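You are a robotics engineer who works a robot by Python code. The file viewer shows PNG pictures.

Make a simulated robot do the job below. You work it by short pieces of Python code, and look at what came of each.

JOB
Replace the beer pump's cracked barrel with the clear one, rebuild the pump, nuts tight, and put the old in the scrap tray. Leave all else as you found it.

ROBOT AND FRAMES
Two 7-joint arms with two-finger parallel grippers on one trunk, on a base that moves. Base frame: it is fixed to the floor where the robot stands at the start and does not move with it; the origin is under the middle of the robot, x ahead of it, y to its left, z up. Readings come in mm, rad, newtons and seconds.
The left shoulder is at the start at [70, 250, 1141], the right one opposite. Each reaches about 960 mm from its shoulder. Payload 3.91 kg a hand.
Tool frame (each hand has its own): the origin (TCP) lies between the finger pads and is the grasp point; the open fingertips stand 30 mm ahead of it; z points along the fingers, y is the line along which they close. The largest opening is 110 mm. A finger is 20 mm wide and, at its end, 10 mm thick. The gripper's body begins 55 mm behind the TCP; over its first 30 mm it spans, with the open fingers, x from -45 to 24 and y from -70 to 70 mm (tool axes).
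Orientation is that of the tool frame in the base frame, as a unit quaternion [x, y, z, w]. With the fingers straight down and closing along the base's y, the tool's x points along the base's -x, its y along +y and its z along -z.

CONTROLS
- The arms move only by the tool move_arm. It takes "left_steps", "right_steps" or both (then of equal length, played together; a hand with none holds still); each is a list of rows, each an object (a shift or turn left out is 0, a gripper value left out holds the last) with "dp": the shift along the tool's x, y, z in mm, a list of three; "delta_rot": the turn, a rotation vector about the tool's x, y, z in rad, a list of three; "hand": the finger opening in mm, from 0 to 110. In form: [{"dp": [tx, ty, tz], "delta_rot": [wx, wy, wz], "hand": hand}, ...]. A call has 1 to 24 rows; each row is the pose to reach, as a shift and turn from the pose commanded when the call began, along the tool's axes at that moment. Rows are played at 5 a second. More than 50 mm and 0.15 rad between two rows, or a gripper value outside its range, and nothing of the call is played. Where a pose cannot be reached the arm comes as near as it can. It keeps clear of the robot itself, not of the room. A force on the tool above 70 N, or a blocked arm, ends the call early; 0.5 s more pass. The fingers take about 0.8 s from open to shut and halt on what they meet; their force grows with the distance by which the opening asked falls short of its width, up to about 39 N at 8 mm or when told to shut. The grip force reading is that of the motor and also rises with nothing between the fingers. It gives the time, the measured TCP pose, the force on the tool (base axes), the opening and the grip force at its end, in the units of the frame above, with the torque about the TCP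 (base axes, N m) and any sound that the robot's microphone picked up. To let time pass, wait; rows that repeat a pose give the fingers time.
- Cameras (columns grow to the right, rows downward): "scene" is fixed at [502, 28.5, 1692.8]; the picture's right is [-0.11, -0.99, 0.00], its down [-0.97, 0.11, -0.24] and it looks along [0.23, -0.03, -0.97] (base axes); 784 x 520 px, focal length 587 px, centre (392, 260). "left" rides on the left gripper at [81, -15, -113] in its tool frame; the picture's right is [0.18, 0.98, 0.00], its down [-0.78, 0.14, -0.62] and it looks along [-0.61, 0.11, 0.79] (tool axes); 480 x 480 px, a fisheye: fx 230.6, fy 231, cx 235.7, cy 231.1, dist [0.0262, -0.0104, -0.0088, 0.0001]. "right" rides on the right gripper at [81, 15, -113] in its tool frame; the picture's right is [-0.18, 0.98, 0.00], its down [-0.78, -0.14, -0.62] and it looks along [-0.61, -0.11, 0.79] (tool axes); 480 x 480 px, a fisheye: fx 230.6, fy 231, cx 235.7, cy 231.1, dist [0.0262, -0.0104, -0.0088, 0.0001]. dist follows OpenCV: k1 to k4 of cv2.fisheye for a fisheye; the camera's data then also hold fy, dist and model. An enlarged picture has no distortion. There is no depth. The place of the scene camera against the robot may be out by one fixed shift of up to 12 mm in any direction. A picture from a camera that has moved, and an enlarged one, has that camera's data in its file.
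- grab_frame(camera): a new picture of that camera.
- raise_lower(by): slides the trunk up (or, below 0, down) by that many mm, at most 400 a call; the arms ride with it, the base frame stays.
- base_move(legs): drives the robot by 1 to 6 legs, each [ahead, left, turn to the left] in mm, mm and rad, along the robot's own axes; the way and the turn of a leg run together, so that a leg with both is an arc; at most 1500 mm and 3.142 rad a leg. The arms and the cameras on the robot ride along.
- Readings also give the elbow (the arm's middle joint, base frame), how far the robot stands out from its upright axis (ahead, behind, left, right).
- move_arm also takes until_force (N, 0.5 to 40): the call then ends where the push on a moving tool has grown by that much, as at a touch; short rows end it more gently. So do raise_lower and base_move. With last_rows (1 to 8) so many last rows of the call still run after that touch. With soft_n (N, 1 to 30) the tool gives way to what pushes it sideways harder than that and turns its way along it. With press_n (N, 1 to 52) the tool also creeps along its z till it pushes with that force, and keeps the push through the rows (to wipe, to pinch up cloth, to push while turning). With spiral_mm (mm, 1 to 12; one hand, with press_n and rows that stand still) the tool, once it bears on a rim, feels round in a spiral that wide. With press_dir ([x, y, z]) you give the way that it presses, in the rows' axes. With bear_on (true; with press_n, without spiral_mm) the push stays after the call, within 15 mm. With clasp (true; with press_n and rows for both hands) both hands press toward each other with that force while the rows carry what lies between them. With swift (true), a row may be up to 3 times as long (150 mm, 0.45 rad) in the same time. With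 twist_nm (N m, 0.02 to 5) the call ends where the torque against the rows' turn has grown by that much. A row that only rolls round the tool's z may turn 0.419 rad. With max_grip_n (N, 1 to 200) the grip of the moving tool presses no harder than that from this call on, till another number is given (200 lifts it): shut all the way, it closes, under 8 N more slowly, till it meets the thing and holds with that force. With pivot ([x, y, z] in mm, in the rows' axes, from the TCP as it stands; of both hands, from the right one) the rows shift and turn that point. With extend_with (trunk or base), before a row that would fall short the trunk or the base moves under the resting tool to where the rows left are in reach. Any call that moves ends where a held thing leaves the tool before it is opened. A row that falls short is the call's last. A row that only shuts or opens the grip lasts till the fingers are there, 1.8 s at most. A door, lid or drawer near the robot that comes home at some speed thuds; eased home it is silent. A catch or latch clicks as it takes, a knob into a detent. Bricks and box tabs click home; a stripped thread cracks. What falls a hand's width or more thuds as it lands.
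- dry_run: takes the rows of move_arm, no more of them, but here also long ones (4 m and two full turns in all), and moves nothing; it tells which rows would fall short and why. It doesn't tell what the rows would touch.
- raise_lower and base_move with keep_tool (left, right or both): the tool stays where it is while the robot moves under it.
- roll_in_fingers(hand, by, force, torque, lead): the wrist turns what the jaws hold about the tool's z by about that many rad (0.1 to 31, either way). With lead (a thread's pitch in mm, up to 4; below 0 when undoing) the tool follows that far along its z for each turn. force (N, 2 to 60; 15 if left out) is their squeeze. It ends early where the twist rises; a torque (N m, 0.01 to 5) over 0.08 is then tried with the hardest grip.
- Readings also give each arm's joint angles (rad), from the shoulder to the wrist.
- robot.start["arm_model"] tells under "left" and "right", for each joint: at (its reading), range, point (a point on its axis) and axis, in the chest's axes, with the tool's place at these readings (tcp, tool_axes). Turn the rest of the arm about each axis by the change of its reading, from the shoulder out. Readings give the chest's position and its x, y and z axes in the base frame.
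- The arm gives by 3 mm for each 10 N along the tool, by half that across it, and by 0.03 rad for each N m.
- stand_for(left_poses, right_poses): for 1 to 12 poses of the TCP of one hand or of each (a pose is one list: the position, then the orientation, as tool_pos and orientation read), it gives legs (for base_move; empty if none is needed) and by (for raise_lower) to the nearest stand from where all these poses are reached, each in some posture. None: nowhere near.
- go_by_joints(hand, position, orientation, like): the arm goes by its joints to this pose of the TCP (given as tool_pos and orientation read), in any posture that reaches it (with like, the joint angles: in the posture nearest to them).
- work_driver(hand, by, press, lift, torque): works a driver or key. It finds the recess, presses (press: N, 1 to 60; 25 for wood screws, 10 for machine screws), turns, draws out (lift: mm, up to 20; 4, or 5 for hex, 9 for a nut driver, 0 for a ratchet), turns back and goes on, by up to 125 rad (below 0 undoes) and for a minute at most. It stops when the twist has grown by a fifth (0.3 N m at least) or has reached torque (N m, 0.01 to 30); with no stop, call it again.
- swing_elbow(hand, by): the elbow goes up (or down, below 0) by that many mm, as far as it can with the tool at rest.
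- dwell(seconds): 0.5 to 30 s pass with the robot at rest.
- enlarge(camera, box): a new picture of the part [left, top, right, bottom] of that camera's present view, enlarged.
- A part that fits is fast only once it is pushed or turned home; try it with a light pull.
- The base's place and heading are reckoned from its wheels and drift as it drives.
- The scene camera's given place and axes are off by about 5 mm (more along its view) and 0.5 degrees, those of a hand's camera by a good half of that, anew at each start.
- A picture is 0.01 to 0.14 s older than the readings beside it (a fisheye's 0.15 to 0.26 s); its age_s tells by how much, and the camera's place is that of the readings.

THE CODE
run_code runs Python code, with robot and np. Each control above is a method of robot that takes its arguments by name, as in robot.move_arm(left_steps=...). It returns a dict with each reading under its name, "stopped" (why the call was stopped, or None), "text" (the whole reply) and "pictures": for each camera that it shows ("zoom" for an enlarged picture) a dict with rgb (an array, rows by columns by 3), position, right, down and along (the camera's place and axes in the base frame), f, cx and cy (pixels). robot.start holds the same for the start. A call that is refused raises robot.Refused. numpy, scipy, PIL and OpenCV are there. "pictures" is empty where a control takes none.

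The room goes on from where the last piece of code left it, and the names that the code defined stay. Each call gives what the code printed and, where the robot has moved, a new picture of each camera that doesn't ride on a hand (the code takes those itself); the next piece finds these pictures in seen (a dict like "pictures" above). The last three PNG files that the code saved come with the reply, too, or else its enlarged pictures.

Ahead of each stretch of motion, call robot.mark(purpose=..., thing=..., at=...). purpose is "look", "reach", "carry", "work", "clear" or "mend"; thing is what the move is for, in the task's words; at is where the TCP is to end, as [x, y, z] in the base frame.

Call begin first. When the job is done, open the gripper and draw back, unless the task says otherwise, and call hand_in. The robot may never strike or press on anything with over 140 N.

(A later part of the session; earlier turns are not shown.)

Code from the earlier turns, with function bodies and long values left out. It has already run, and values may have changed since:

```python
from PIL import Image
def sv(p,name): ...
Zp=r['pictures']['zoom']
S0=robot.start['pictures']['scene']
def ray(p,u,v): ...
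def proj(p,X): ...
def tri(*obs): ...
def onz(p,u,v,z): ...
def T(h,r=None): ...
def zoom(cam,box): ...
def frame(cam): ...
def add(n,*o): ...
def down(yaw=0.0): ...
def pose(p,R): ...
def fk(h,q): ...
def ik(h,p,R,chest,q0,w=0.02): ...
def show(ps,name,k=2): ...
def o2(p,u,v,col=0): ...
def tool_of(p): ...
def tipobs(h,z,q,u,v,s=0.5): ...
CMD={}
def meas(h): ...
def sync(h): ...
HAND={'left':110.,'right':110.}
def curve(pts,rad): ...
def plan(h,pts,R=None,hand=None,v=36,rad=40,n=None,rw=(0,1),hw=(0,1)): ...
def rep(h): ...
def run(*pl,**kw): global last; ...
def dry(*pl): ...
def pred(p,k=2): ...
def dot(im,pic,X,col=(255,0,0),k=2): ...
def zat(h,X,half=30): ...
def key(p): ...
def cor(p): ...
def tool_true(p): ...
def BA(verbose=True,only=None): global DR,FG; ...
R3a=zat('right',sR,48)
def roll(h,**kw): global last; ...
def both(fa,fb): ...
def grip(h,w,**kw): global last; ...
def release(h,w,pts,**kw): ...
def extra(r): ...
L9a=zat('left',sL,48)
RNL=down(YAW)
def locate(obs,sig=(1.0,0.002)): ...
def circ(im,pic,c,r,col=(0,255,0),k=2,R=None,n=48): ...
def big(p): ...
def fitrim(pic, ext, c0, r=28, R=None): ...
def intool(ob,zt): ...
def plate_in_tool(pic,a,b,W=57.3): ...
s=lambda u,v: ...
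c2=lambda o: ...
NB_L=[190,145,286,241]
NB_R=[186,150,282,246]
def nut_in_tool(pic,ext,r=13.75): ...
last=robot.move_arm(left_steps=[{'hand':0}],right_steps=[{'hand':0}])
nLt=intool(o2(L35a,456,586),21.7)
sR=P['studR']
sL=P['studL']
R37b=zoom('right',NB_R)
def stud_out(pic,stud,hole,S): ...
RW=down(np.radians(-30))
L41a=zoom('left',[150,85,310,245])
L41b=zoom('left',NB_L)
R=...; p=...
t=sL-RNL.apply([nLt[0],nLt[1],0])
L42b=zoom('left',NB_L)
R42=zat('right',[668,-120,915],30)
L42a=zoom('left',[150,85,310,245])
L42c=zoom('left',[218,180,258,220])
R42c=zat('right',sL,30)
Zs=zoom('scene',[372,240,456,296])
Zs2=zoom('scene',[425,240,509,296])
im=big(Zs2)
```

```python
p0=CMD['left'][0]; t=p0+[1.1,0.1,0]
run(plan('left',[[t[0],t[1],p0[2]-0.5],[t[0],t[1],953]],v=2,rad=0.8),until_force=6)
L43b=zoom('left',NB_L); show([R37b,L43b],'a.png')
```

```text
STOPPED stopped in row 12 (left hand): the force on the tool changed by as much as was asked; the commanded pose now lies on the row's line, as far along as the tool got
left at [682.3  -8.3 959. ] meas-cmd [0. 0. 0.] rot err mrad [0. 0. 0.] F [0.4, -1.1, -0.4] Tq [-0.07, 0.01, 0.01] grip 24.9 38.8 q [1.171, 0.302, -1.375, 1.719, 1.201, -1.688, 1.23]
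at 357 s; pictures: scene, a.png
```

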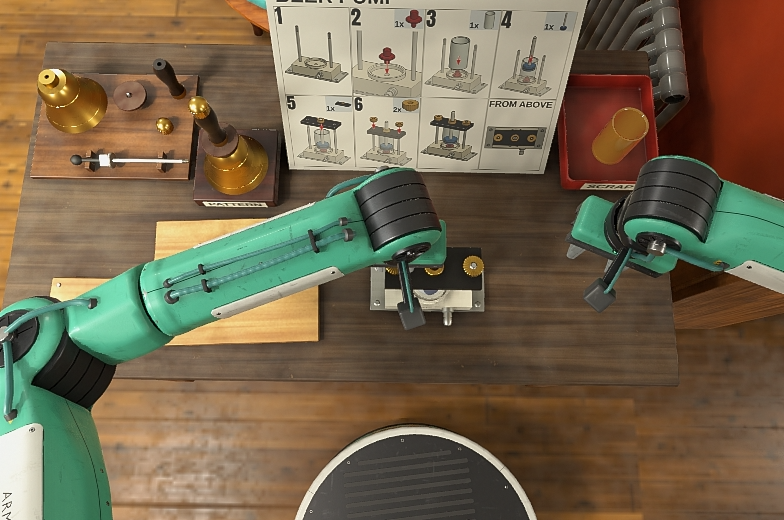

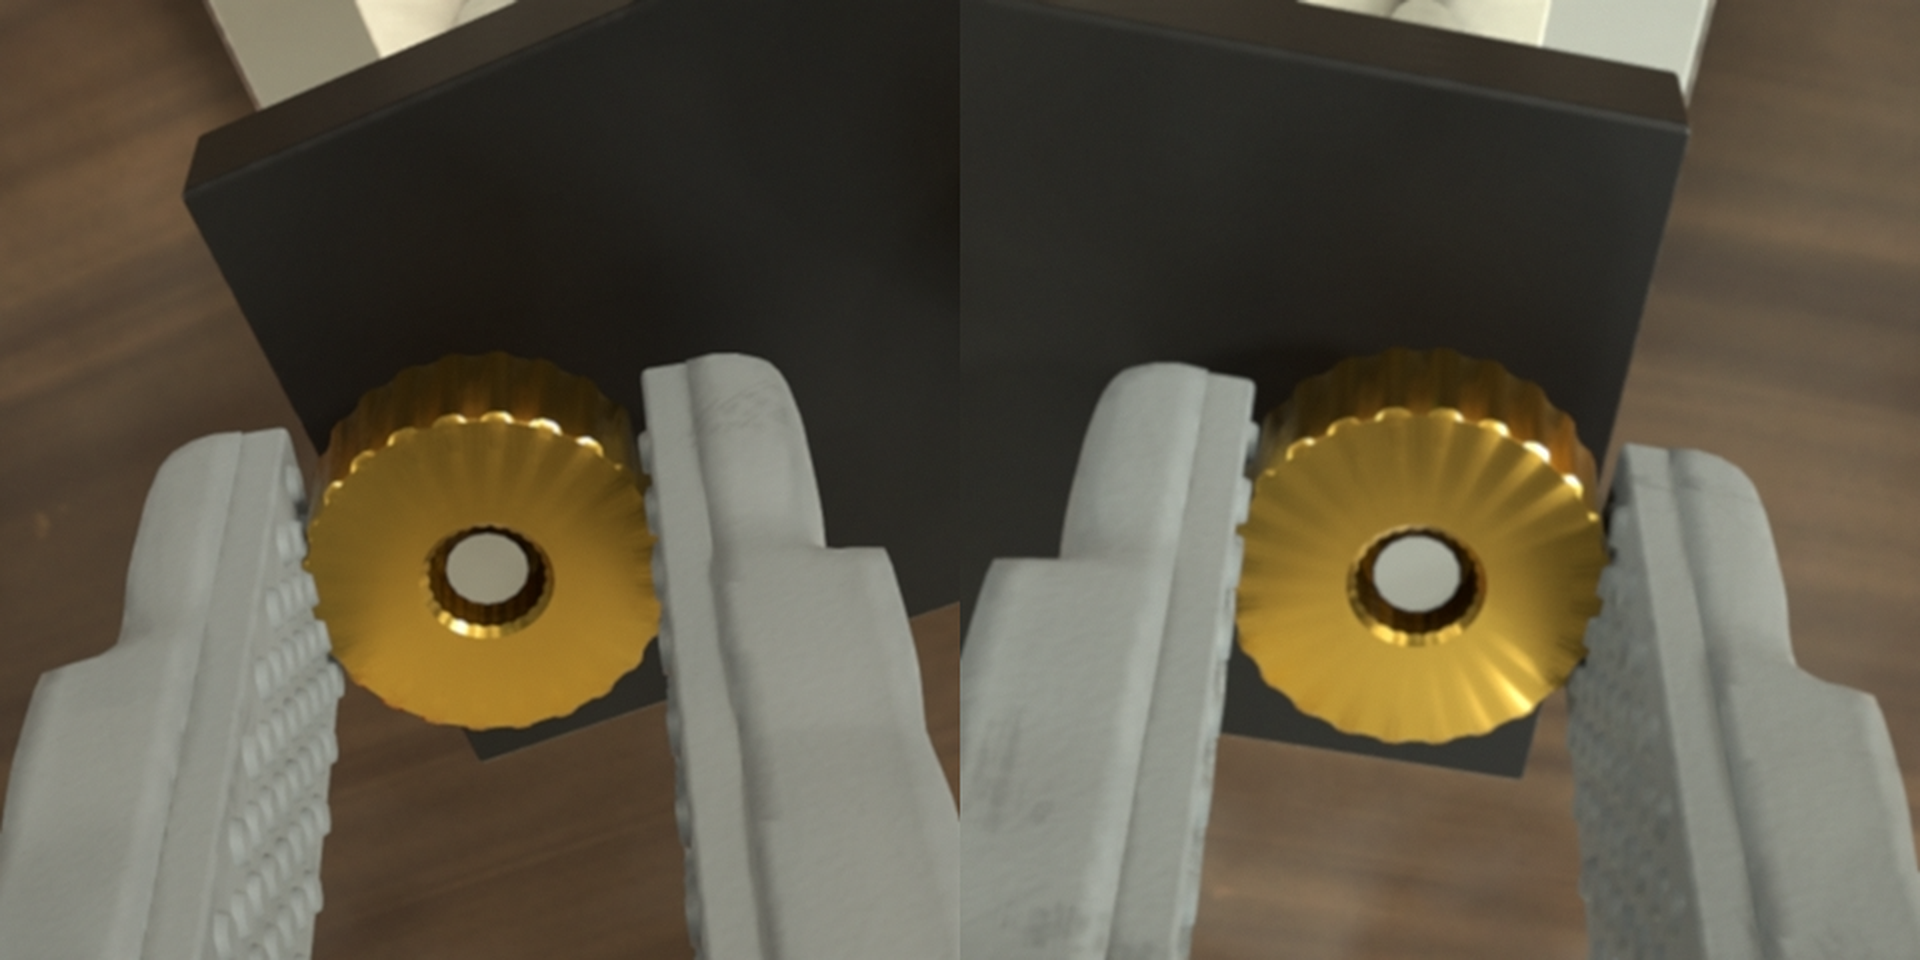

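```python
robot.mark(purpose='work',thing='left nut of the beer pump',at=[float(sL[0]),float(sL[1]),953.])
roll('left',by=28.2,force=15,torque=0.5,lead=1.35)
print([l for l in last['text'].split('\n') if not l.startswith(('left_','right_','chest','trunk','robot','stands'))])
L44b=zoom('left',NB_L); show([L9a,L44b],'a.png')
R44=zat('right',[668,-120,915],30); show([R42,R44],'b.png')
```

```text
>> left_mean force : [-0.13, -0.17, -0.31]
  >> right_mean force : [-0.31, 0.06, -0.14]
  >> fingers rolled : 24.539
  >> strokes : 11
  STOPPED it turns too hard, or the strokes slip, at about 0.40 N m
clock 419.0
left at [681.8  -7.  954.5] meas-cmd [0. 0. 0.] rot err mrad [0. 0. 0.] F [-0.7, -0.4, -0.4] Tq [-0.03, 0.0, -0.01] grip 40.5 0.1 q [1.152, 0.297, -1.363, 1.716, 1.183, -1.7, -1.651]
['clock: 419.0', 'fingers rolled: 24.539', 'strokes: 11', 'stopped: it turns too hard, or the strokes slip, at about 0.40 N m']
at 419 s; pictures: scene, a.png, b.png
```

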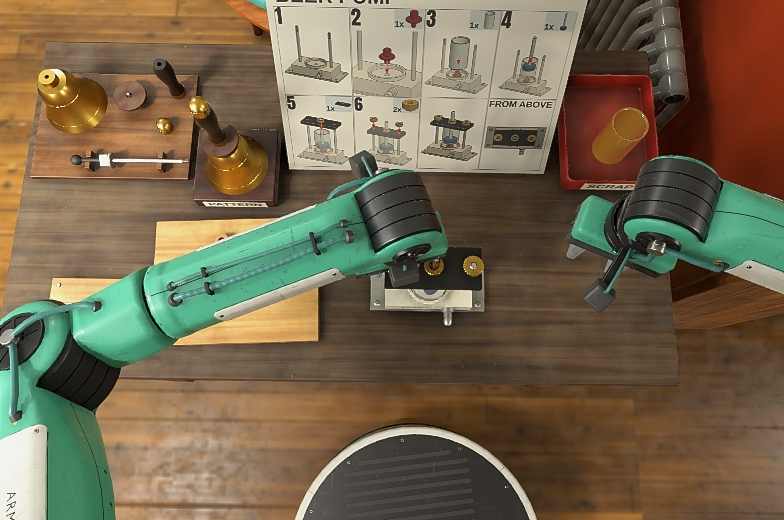

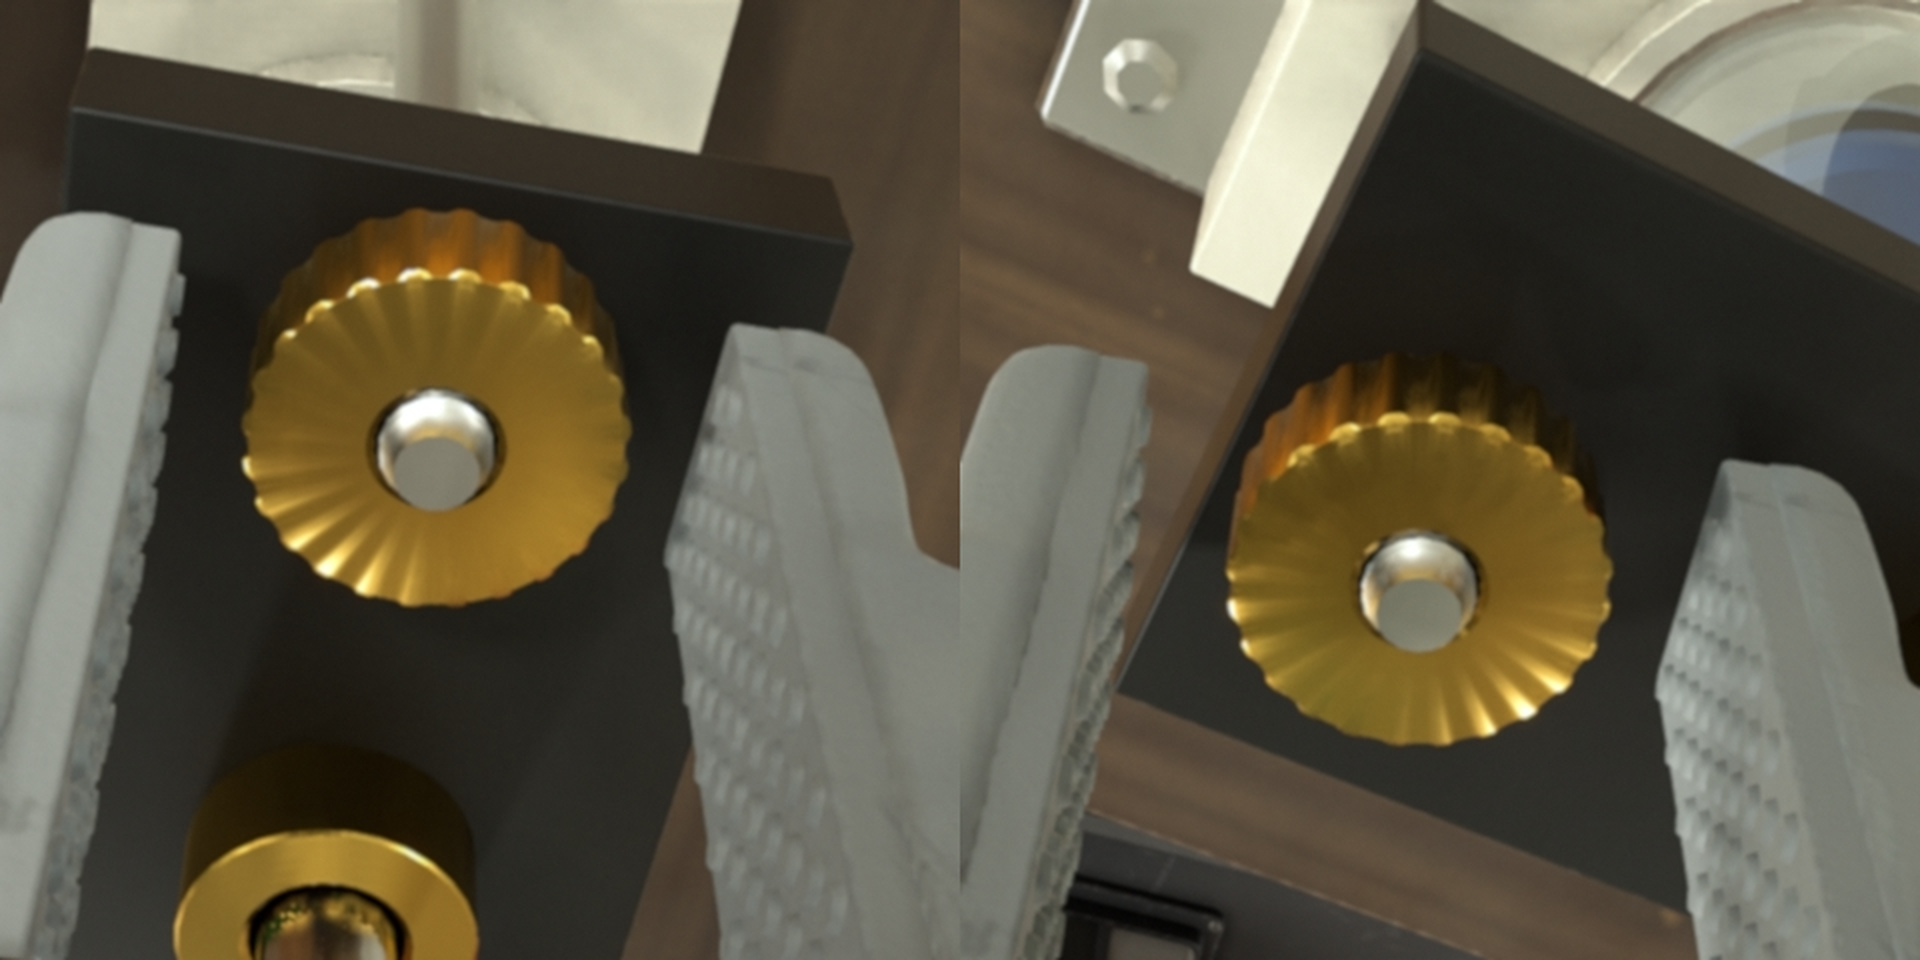

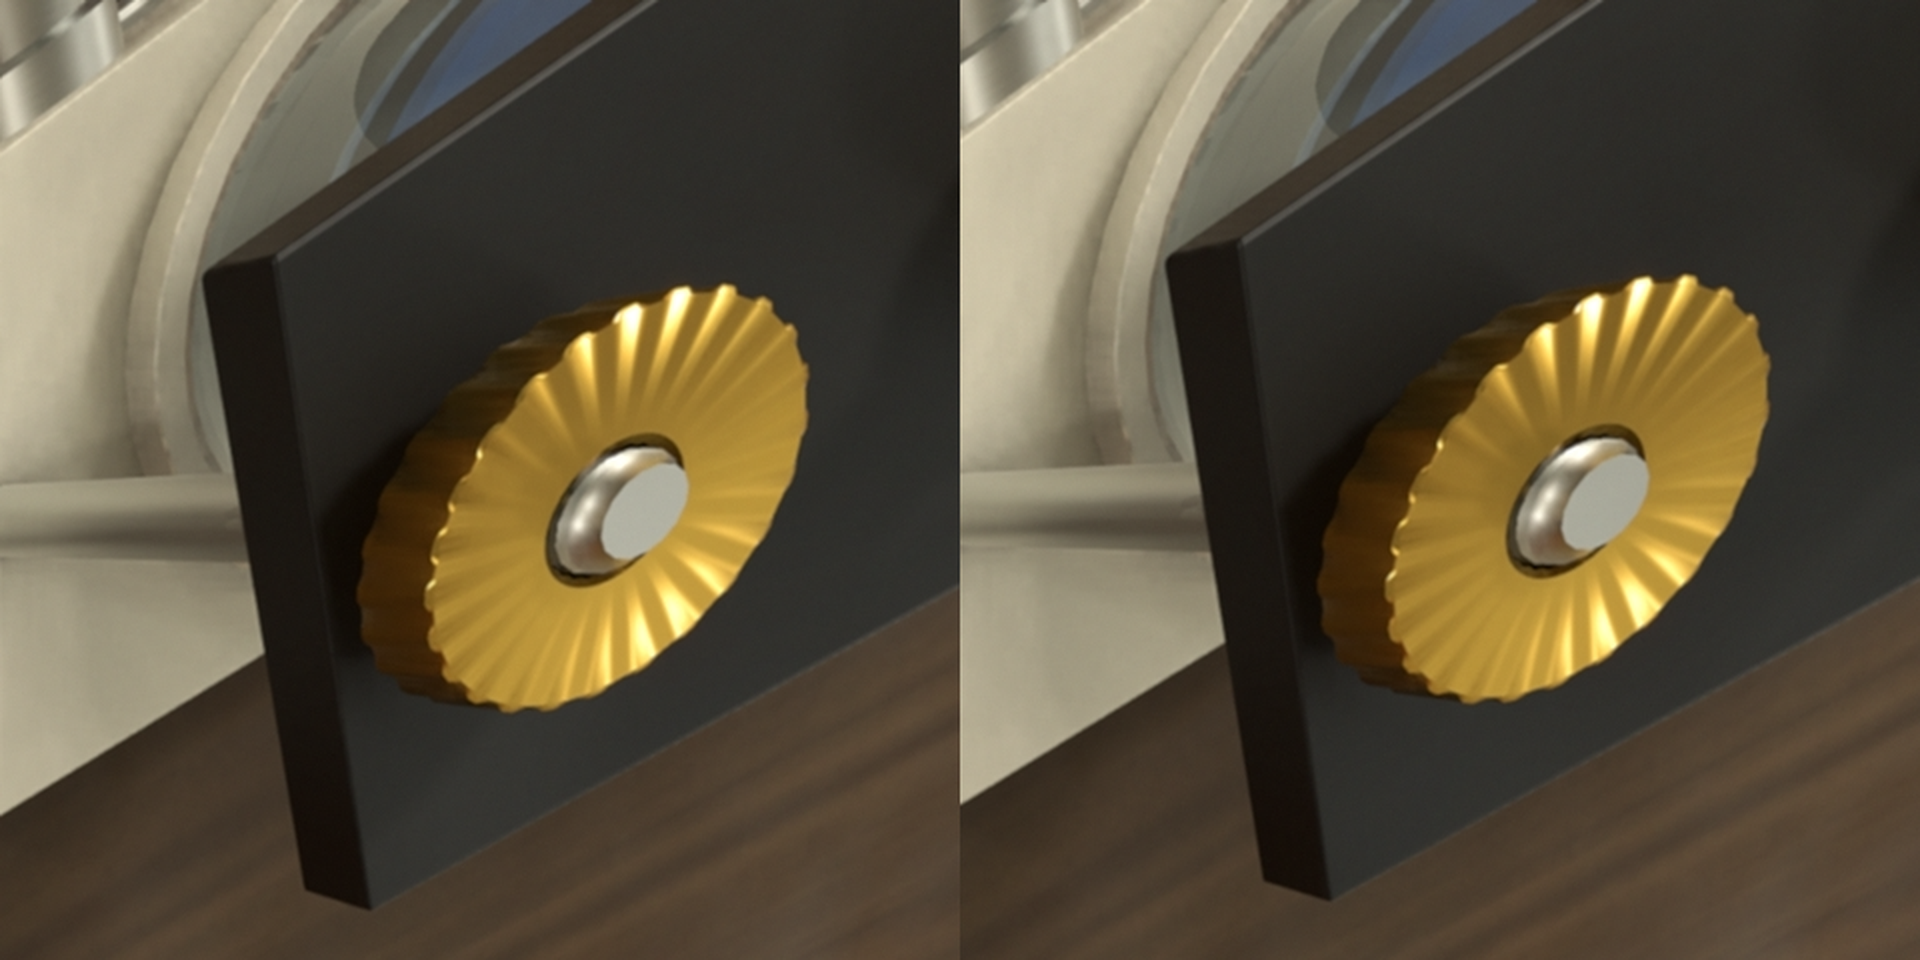

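```python
p0=CMD['left'][0]; sync('right')
robot.mark(purpose='reach',thing='right nut of the beer pump',at=[float(sR[0]),float(sR[1]),952.])
a,b=both(lambda n:plan('left',[[p0[0],p0[1],1000],[630,210,1030]],rad=25,n=n),lambda n:plan('right',[[sR[0],sR[1],992],[sR[0],sR[1],952.5]],RW,rad=20,n=n,v=28))
print((a['ps']-b['ps'])[:,1]); print(b['ps'][-5:]); run(a,b)
R45b=zoom('right',NB_R); show([R45b],'a.png')
```

```text
[250.6 240.  231.8 240.1 249.4 258.8 268.2 279.6 301.5 316.5 321.5]
[[ 666.8 -135.4  990.7]
 [ 668.7 -114.4  984.2]
 [ 669.  -111.5  966.8]
 [ 669.  -111.5  956.1]
 [ 669.  -111.5  952.5]]
left at [ 630.7  208.6 1027.9] meas-cmd [ 0.7 -1.4 -2.1] rot err mrad [ 0.3 -0.8  1.5] F [0.8, -0.3, 0.1] Tq [0.04, -0.01, -0.01] grip 40.5 0.2 q [1.213, 0.874, -1.265, 2.136, 1.391, -1.714, -1.787]
right at [ 669.4 -111.5  953.1] meas-cmd [ 0.4 -0.   0.6] rot err mrad [ 1.4 -2.4 -0.3] F [0.2, 0.9, 0.0] Tq [0.0, 0.02, -0.03] grip 40.4 0.1 q [1.223, 0.607, -1.459, 1.918, -1.874, 1.58, -1.326]
at 422 s; pictures: scene, a.png
```

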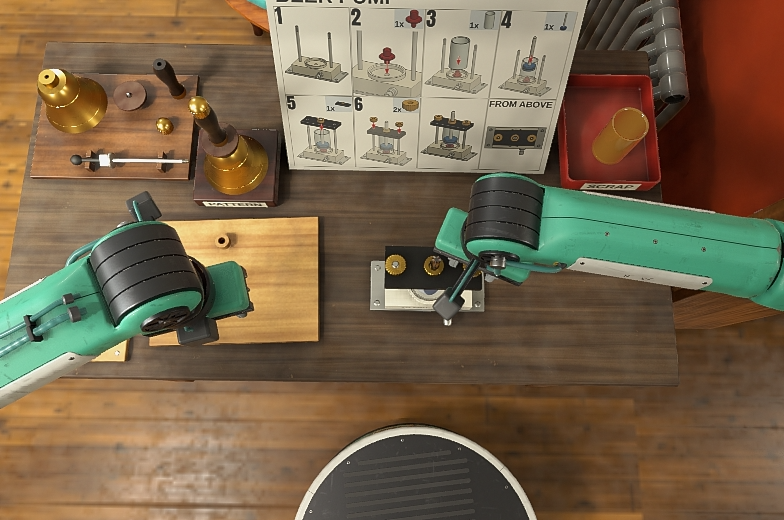

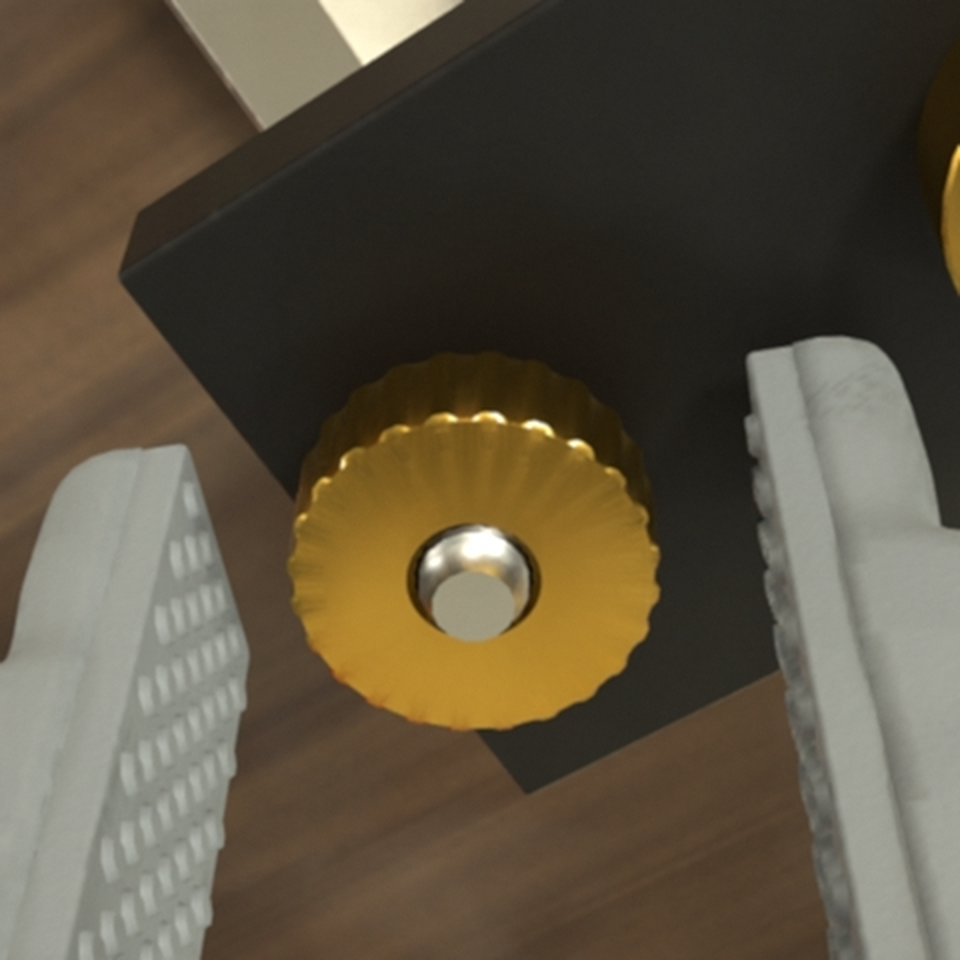

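```python
print(intool(o2(R45b,473,606),17))
robot.mark(purpose='work',thing='right nut of the beer pump',at=[float(sR[0]),float(sR[1]),952.])
roll('right',by=4.0,force=15,torque=0.5,lead=1.25)
print([l for l in last['text'].split('\n') if not l.startswith(('left_','right_','chest','trunk','robot','stands'))])
R46b=zoom('right',NB_R); show([R3a,R46b],'a.png')
L46=frame('left'); L46a=zat('left',[676,-40,890],45); show([L46,L46a],'b.png')
```

```text
[-0.  -0.8 17. ]
  >> left_mean force : [0.06, 0.46, 0.08]
  >> right_mean force : [0.04, 0.18, 0.5]
  >> fingers rolled : 3.997
  >> strokes : 2
clock 430.2
right at [ 669.2 -112.   952.5] meas-cmd [0. 0. 0.] rot err mrad [0. 0. 0.] F [0.4, -0.3, 0.4] Tq [0.05, -0.02, 0.0] grip 40.3 0.0 q [0.845, 0.49, -0.99, 1.915, -2.135, 1.911, 2.52]
['clock: 430.2', 'fingers rolled: 3.997', 'strokes: 2']
at 430 s; pictures: scene, a.png, b.png
```

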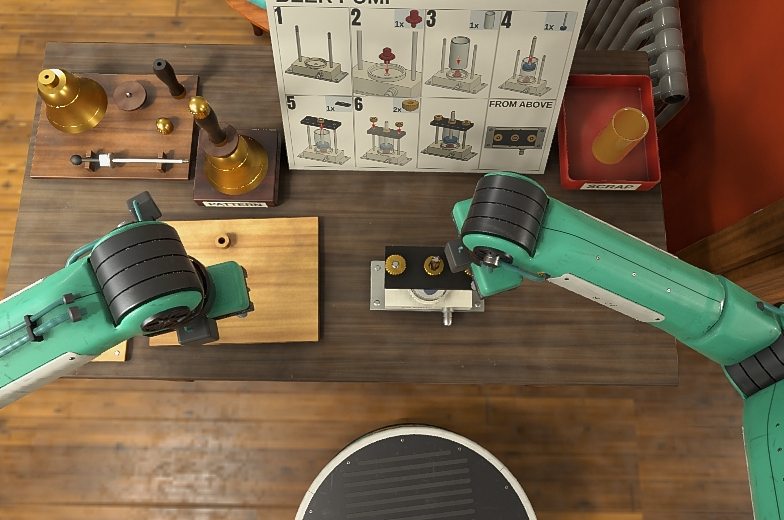

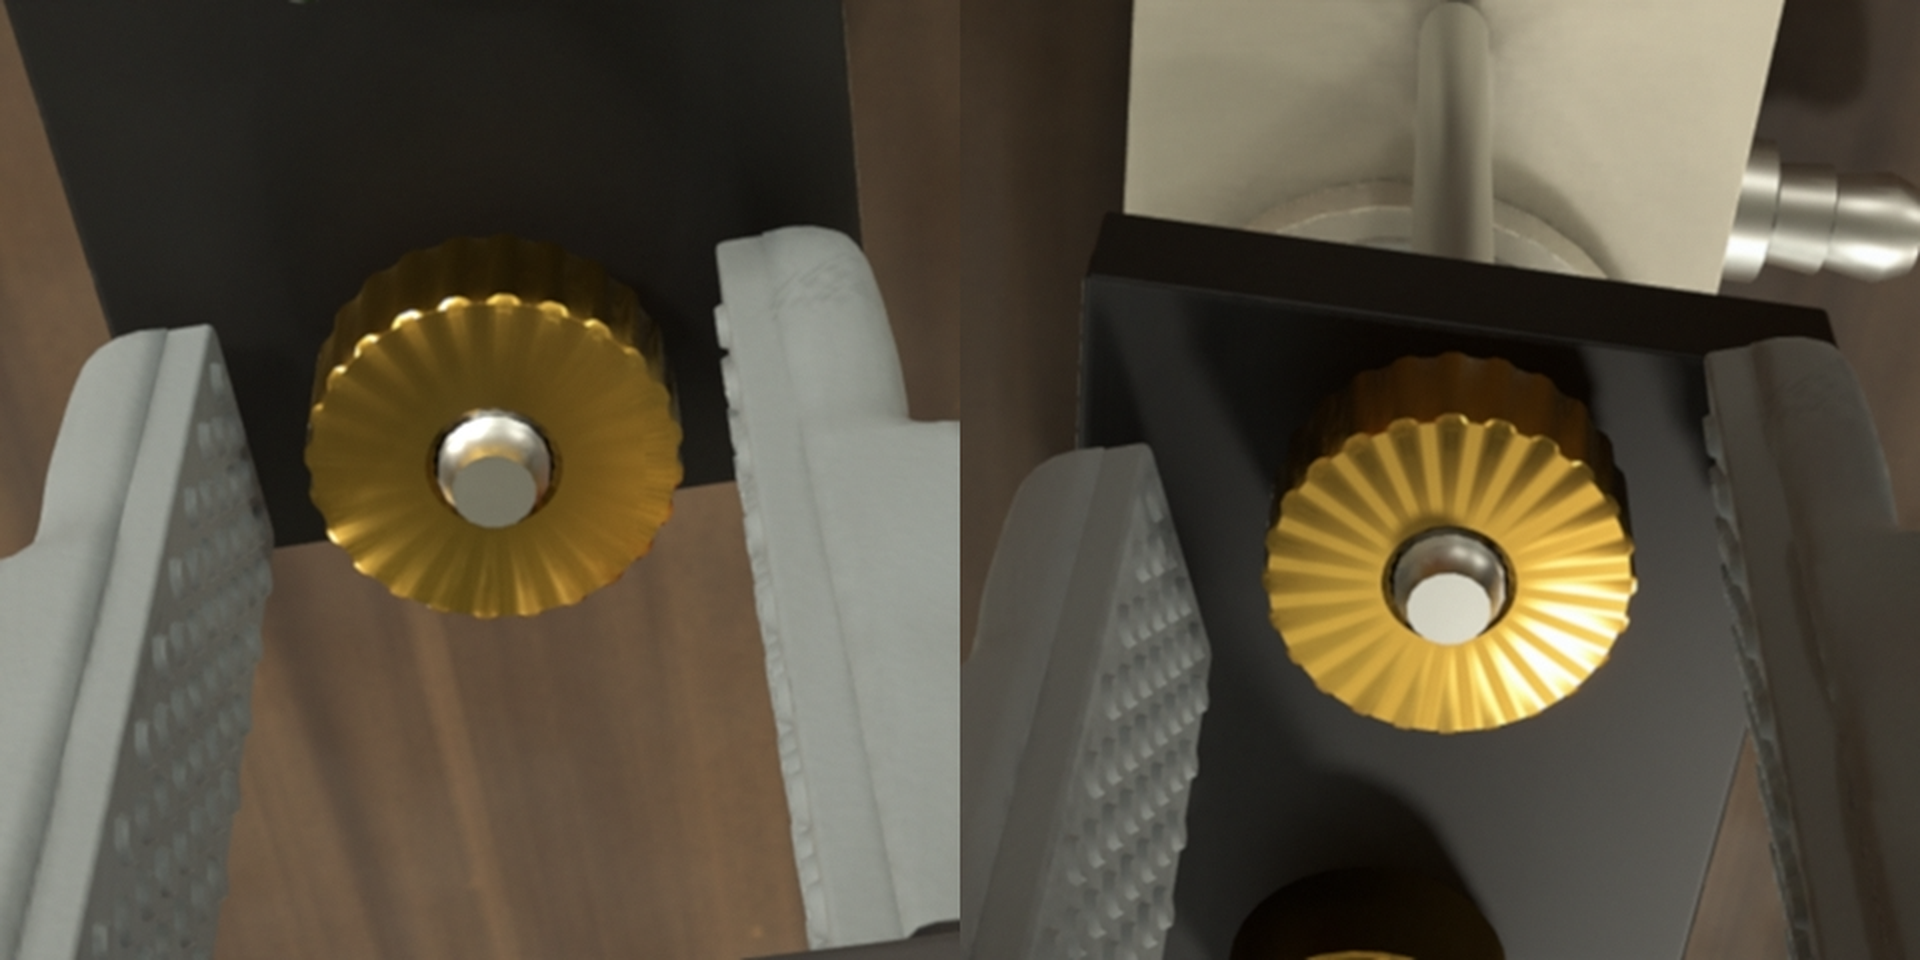

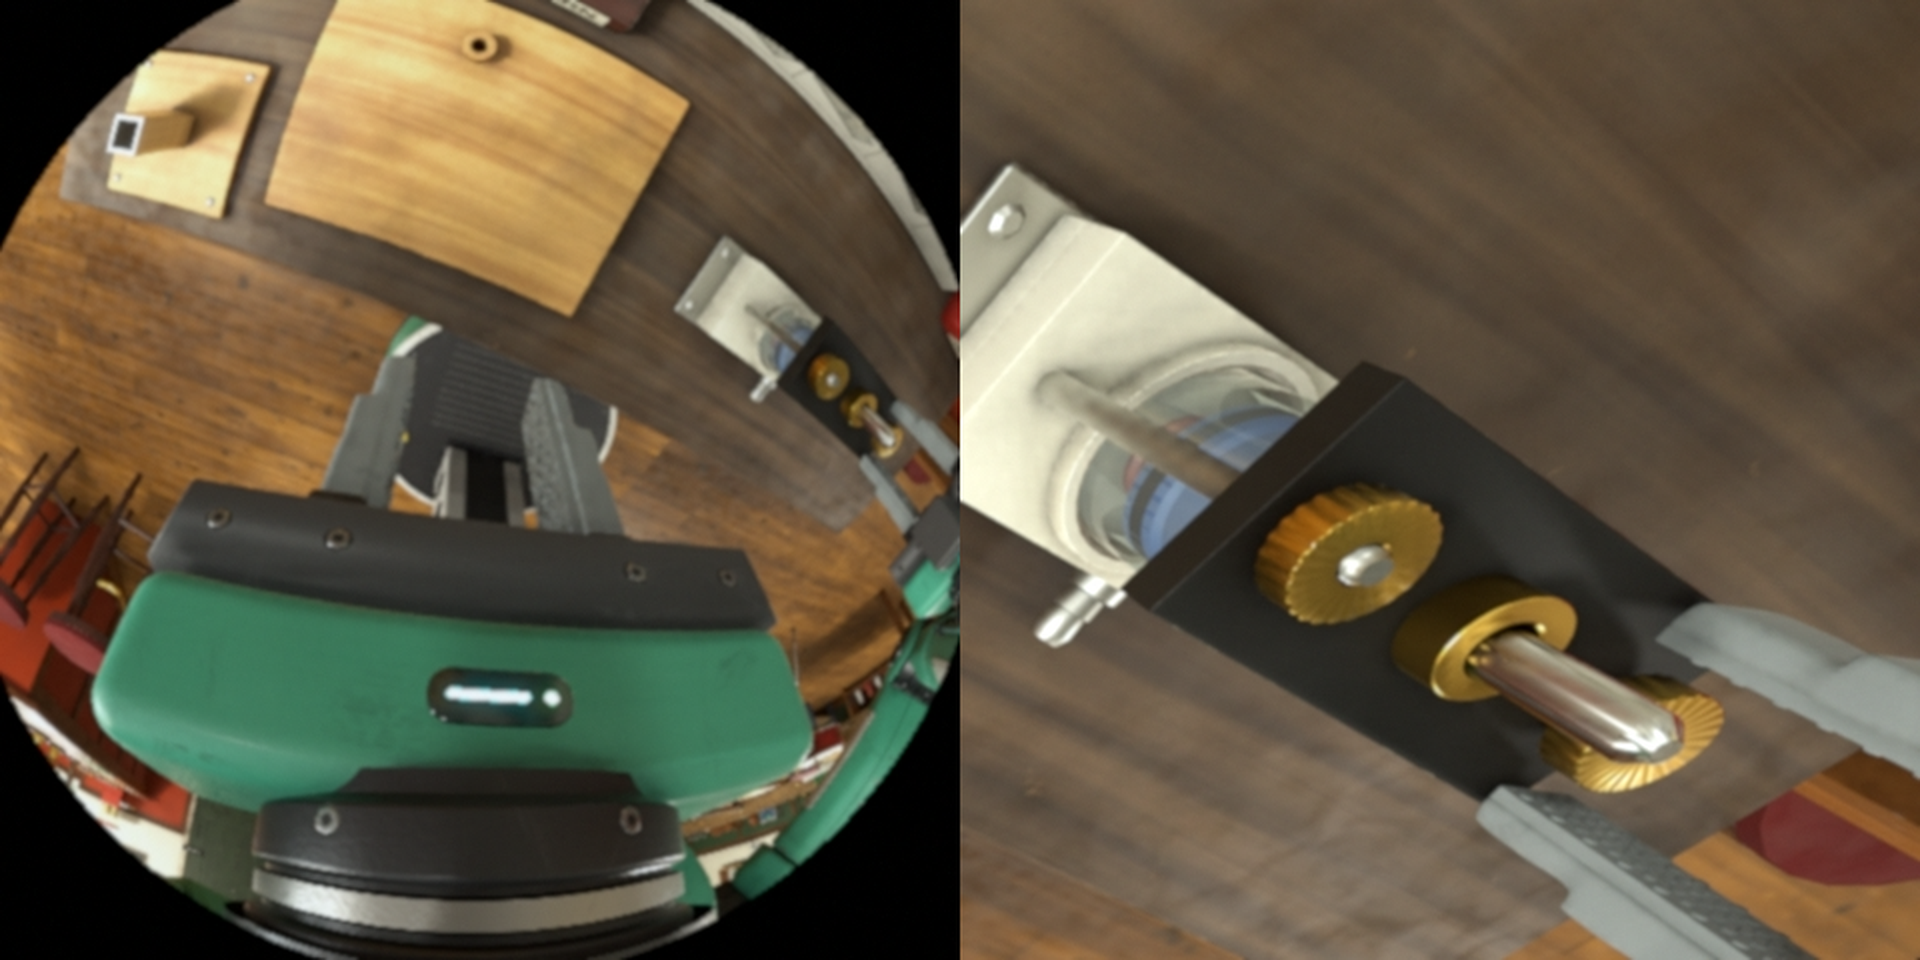

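```python
La=zat('left',sR,16)
Ra=CMD['right'][1]
rows=[{'delta_rot':[0,0,-a],'hand':37.} for a in (0.2,0.58,0.98,1.38,1.76,1.95)]+[{'delta_rot':[0,0,-1.95],'hand':0.}]
last=robot.move_arm(right_steps=rows,max_grip_n=200); extra(last); HAND['right']=0; sync('right'); rep('right')
Ra_=zoom('right',NB_R)
last=robot.move_arm(right_steps=[{'delta_rot':[0,0,float(0.07*i)]} for i in range(1,13)],twist_nm=0.45); extra(last); 
print('turned',(CMD['right'][1].inv()*meas('right')[1]).as_rotvec()[2]); sync('right'); rep('right')
Rb_=zoom('right',NB_R); show([Ra_,Rb_],'a.png')
```

```text
right at [ 668.4 -112.2  953.5] meas-cmd [0. 0. 0.] rot err mrad [0. 0. 0.] F [-1.4, 1.5, 0.4] Tq [0.17, 0.13, 0.03] grip 25.4 39.1 q [1.161, 0.602, -1.382, 1.916, -1.901, 1.63, 0.7]
  STOPPED stopped in row 4 (right hand): the torque grew by the amount asked; the commanded pose is now the measured one
turned 0.1663080306974642
right at [ 670.  -110.5  953.8] meas-cmd [0. 0. 0.] rot err mrad [0. 0. 0.] F [1.0, 1.8, 0.7] Tq [0.15, 0.03, -0.09] grip 25.4 39.5 q [1.148, 0.595, -1.367, 1.913, -1.911, 1.649, 0.864]
at 434 s; pictures: scene, a.png
```

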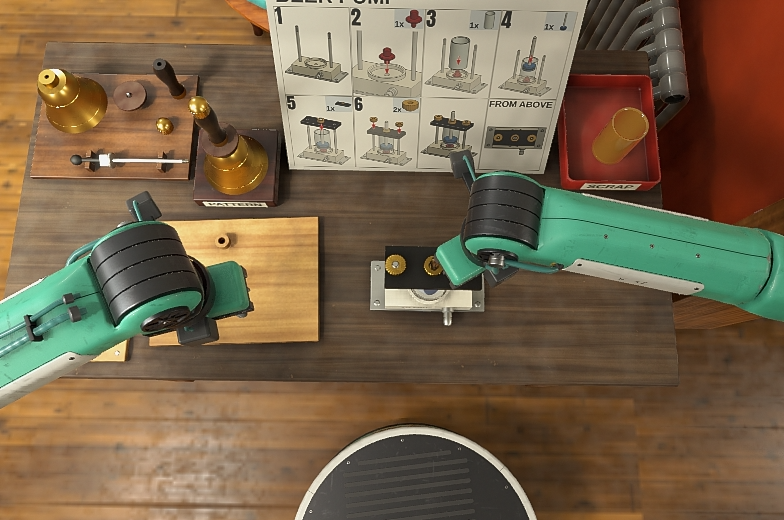

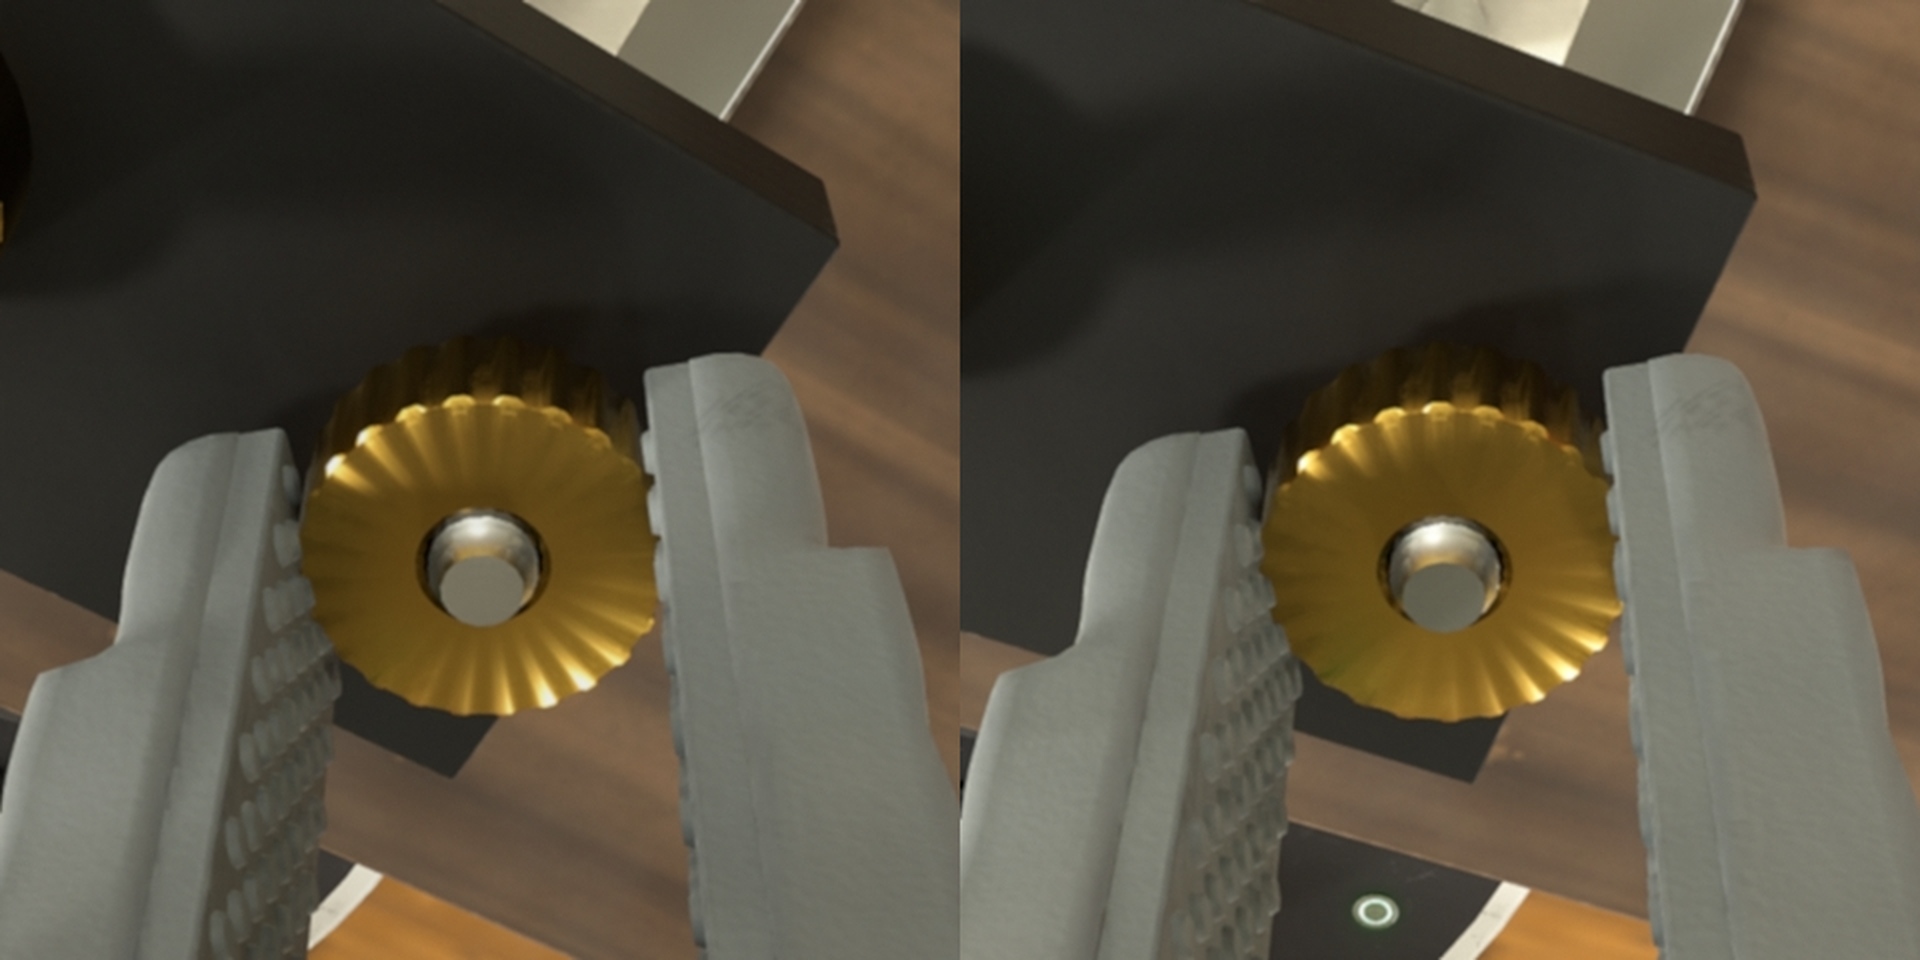

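```python
p0=CMD['right'][0]
robot.mark(purpose='clear',thing='beer pump',at=[590.,-280.,1035.])
run(release('right',40,[[p0[0],p0[1],1005],[590,-280,1035]],hand=70,hw=(0.4,1),rad=25))
Zf=zoom('scene',[362,238,496,330]); show([Zp,Zf],'a.png',1.25)
Sf=frame('scene'); show([S0,Sf],'b.png',1.25)
Lf2=zat('left',[676,-40,890],45); Rf2=zat('right',[676,-70,880],55); show([Lf2,Rf2],'c.png')
print(last['left_grip_width'],last['right_grip_width'])
```

```text
right at [ 590.3 -282.3 1034.6] meas-cmd [ 0.3 -2.3 -0.4] rot err mrad [-1.2  0.5  2.7] F [-0.1, 0.5, 0.2] Tq [0.01, 0.02, 0.0] grip 68.9 0.1 q [1.159, 1.115, -1.206, 2.262, -1.714, 1.681, 0.698]
40.5 68.9
at 436 s; pictures: scene, a.png, b.png, c.png
```

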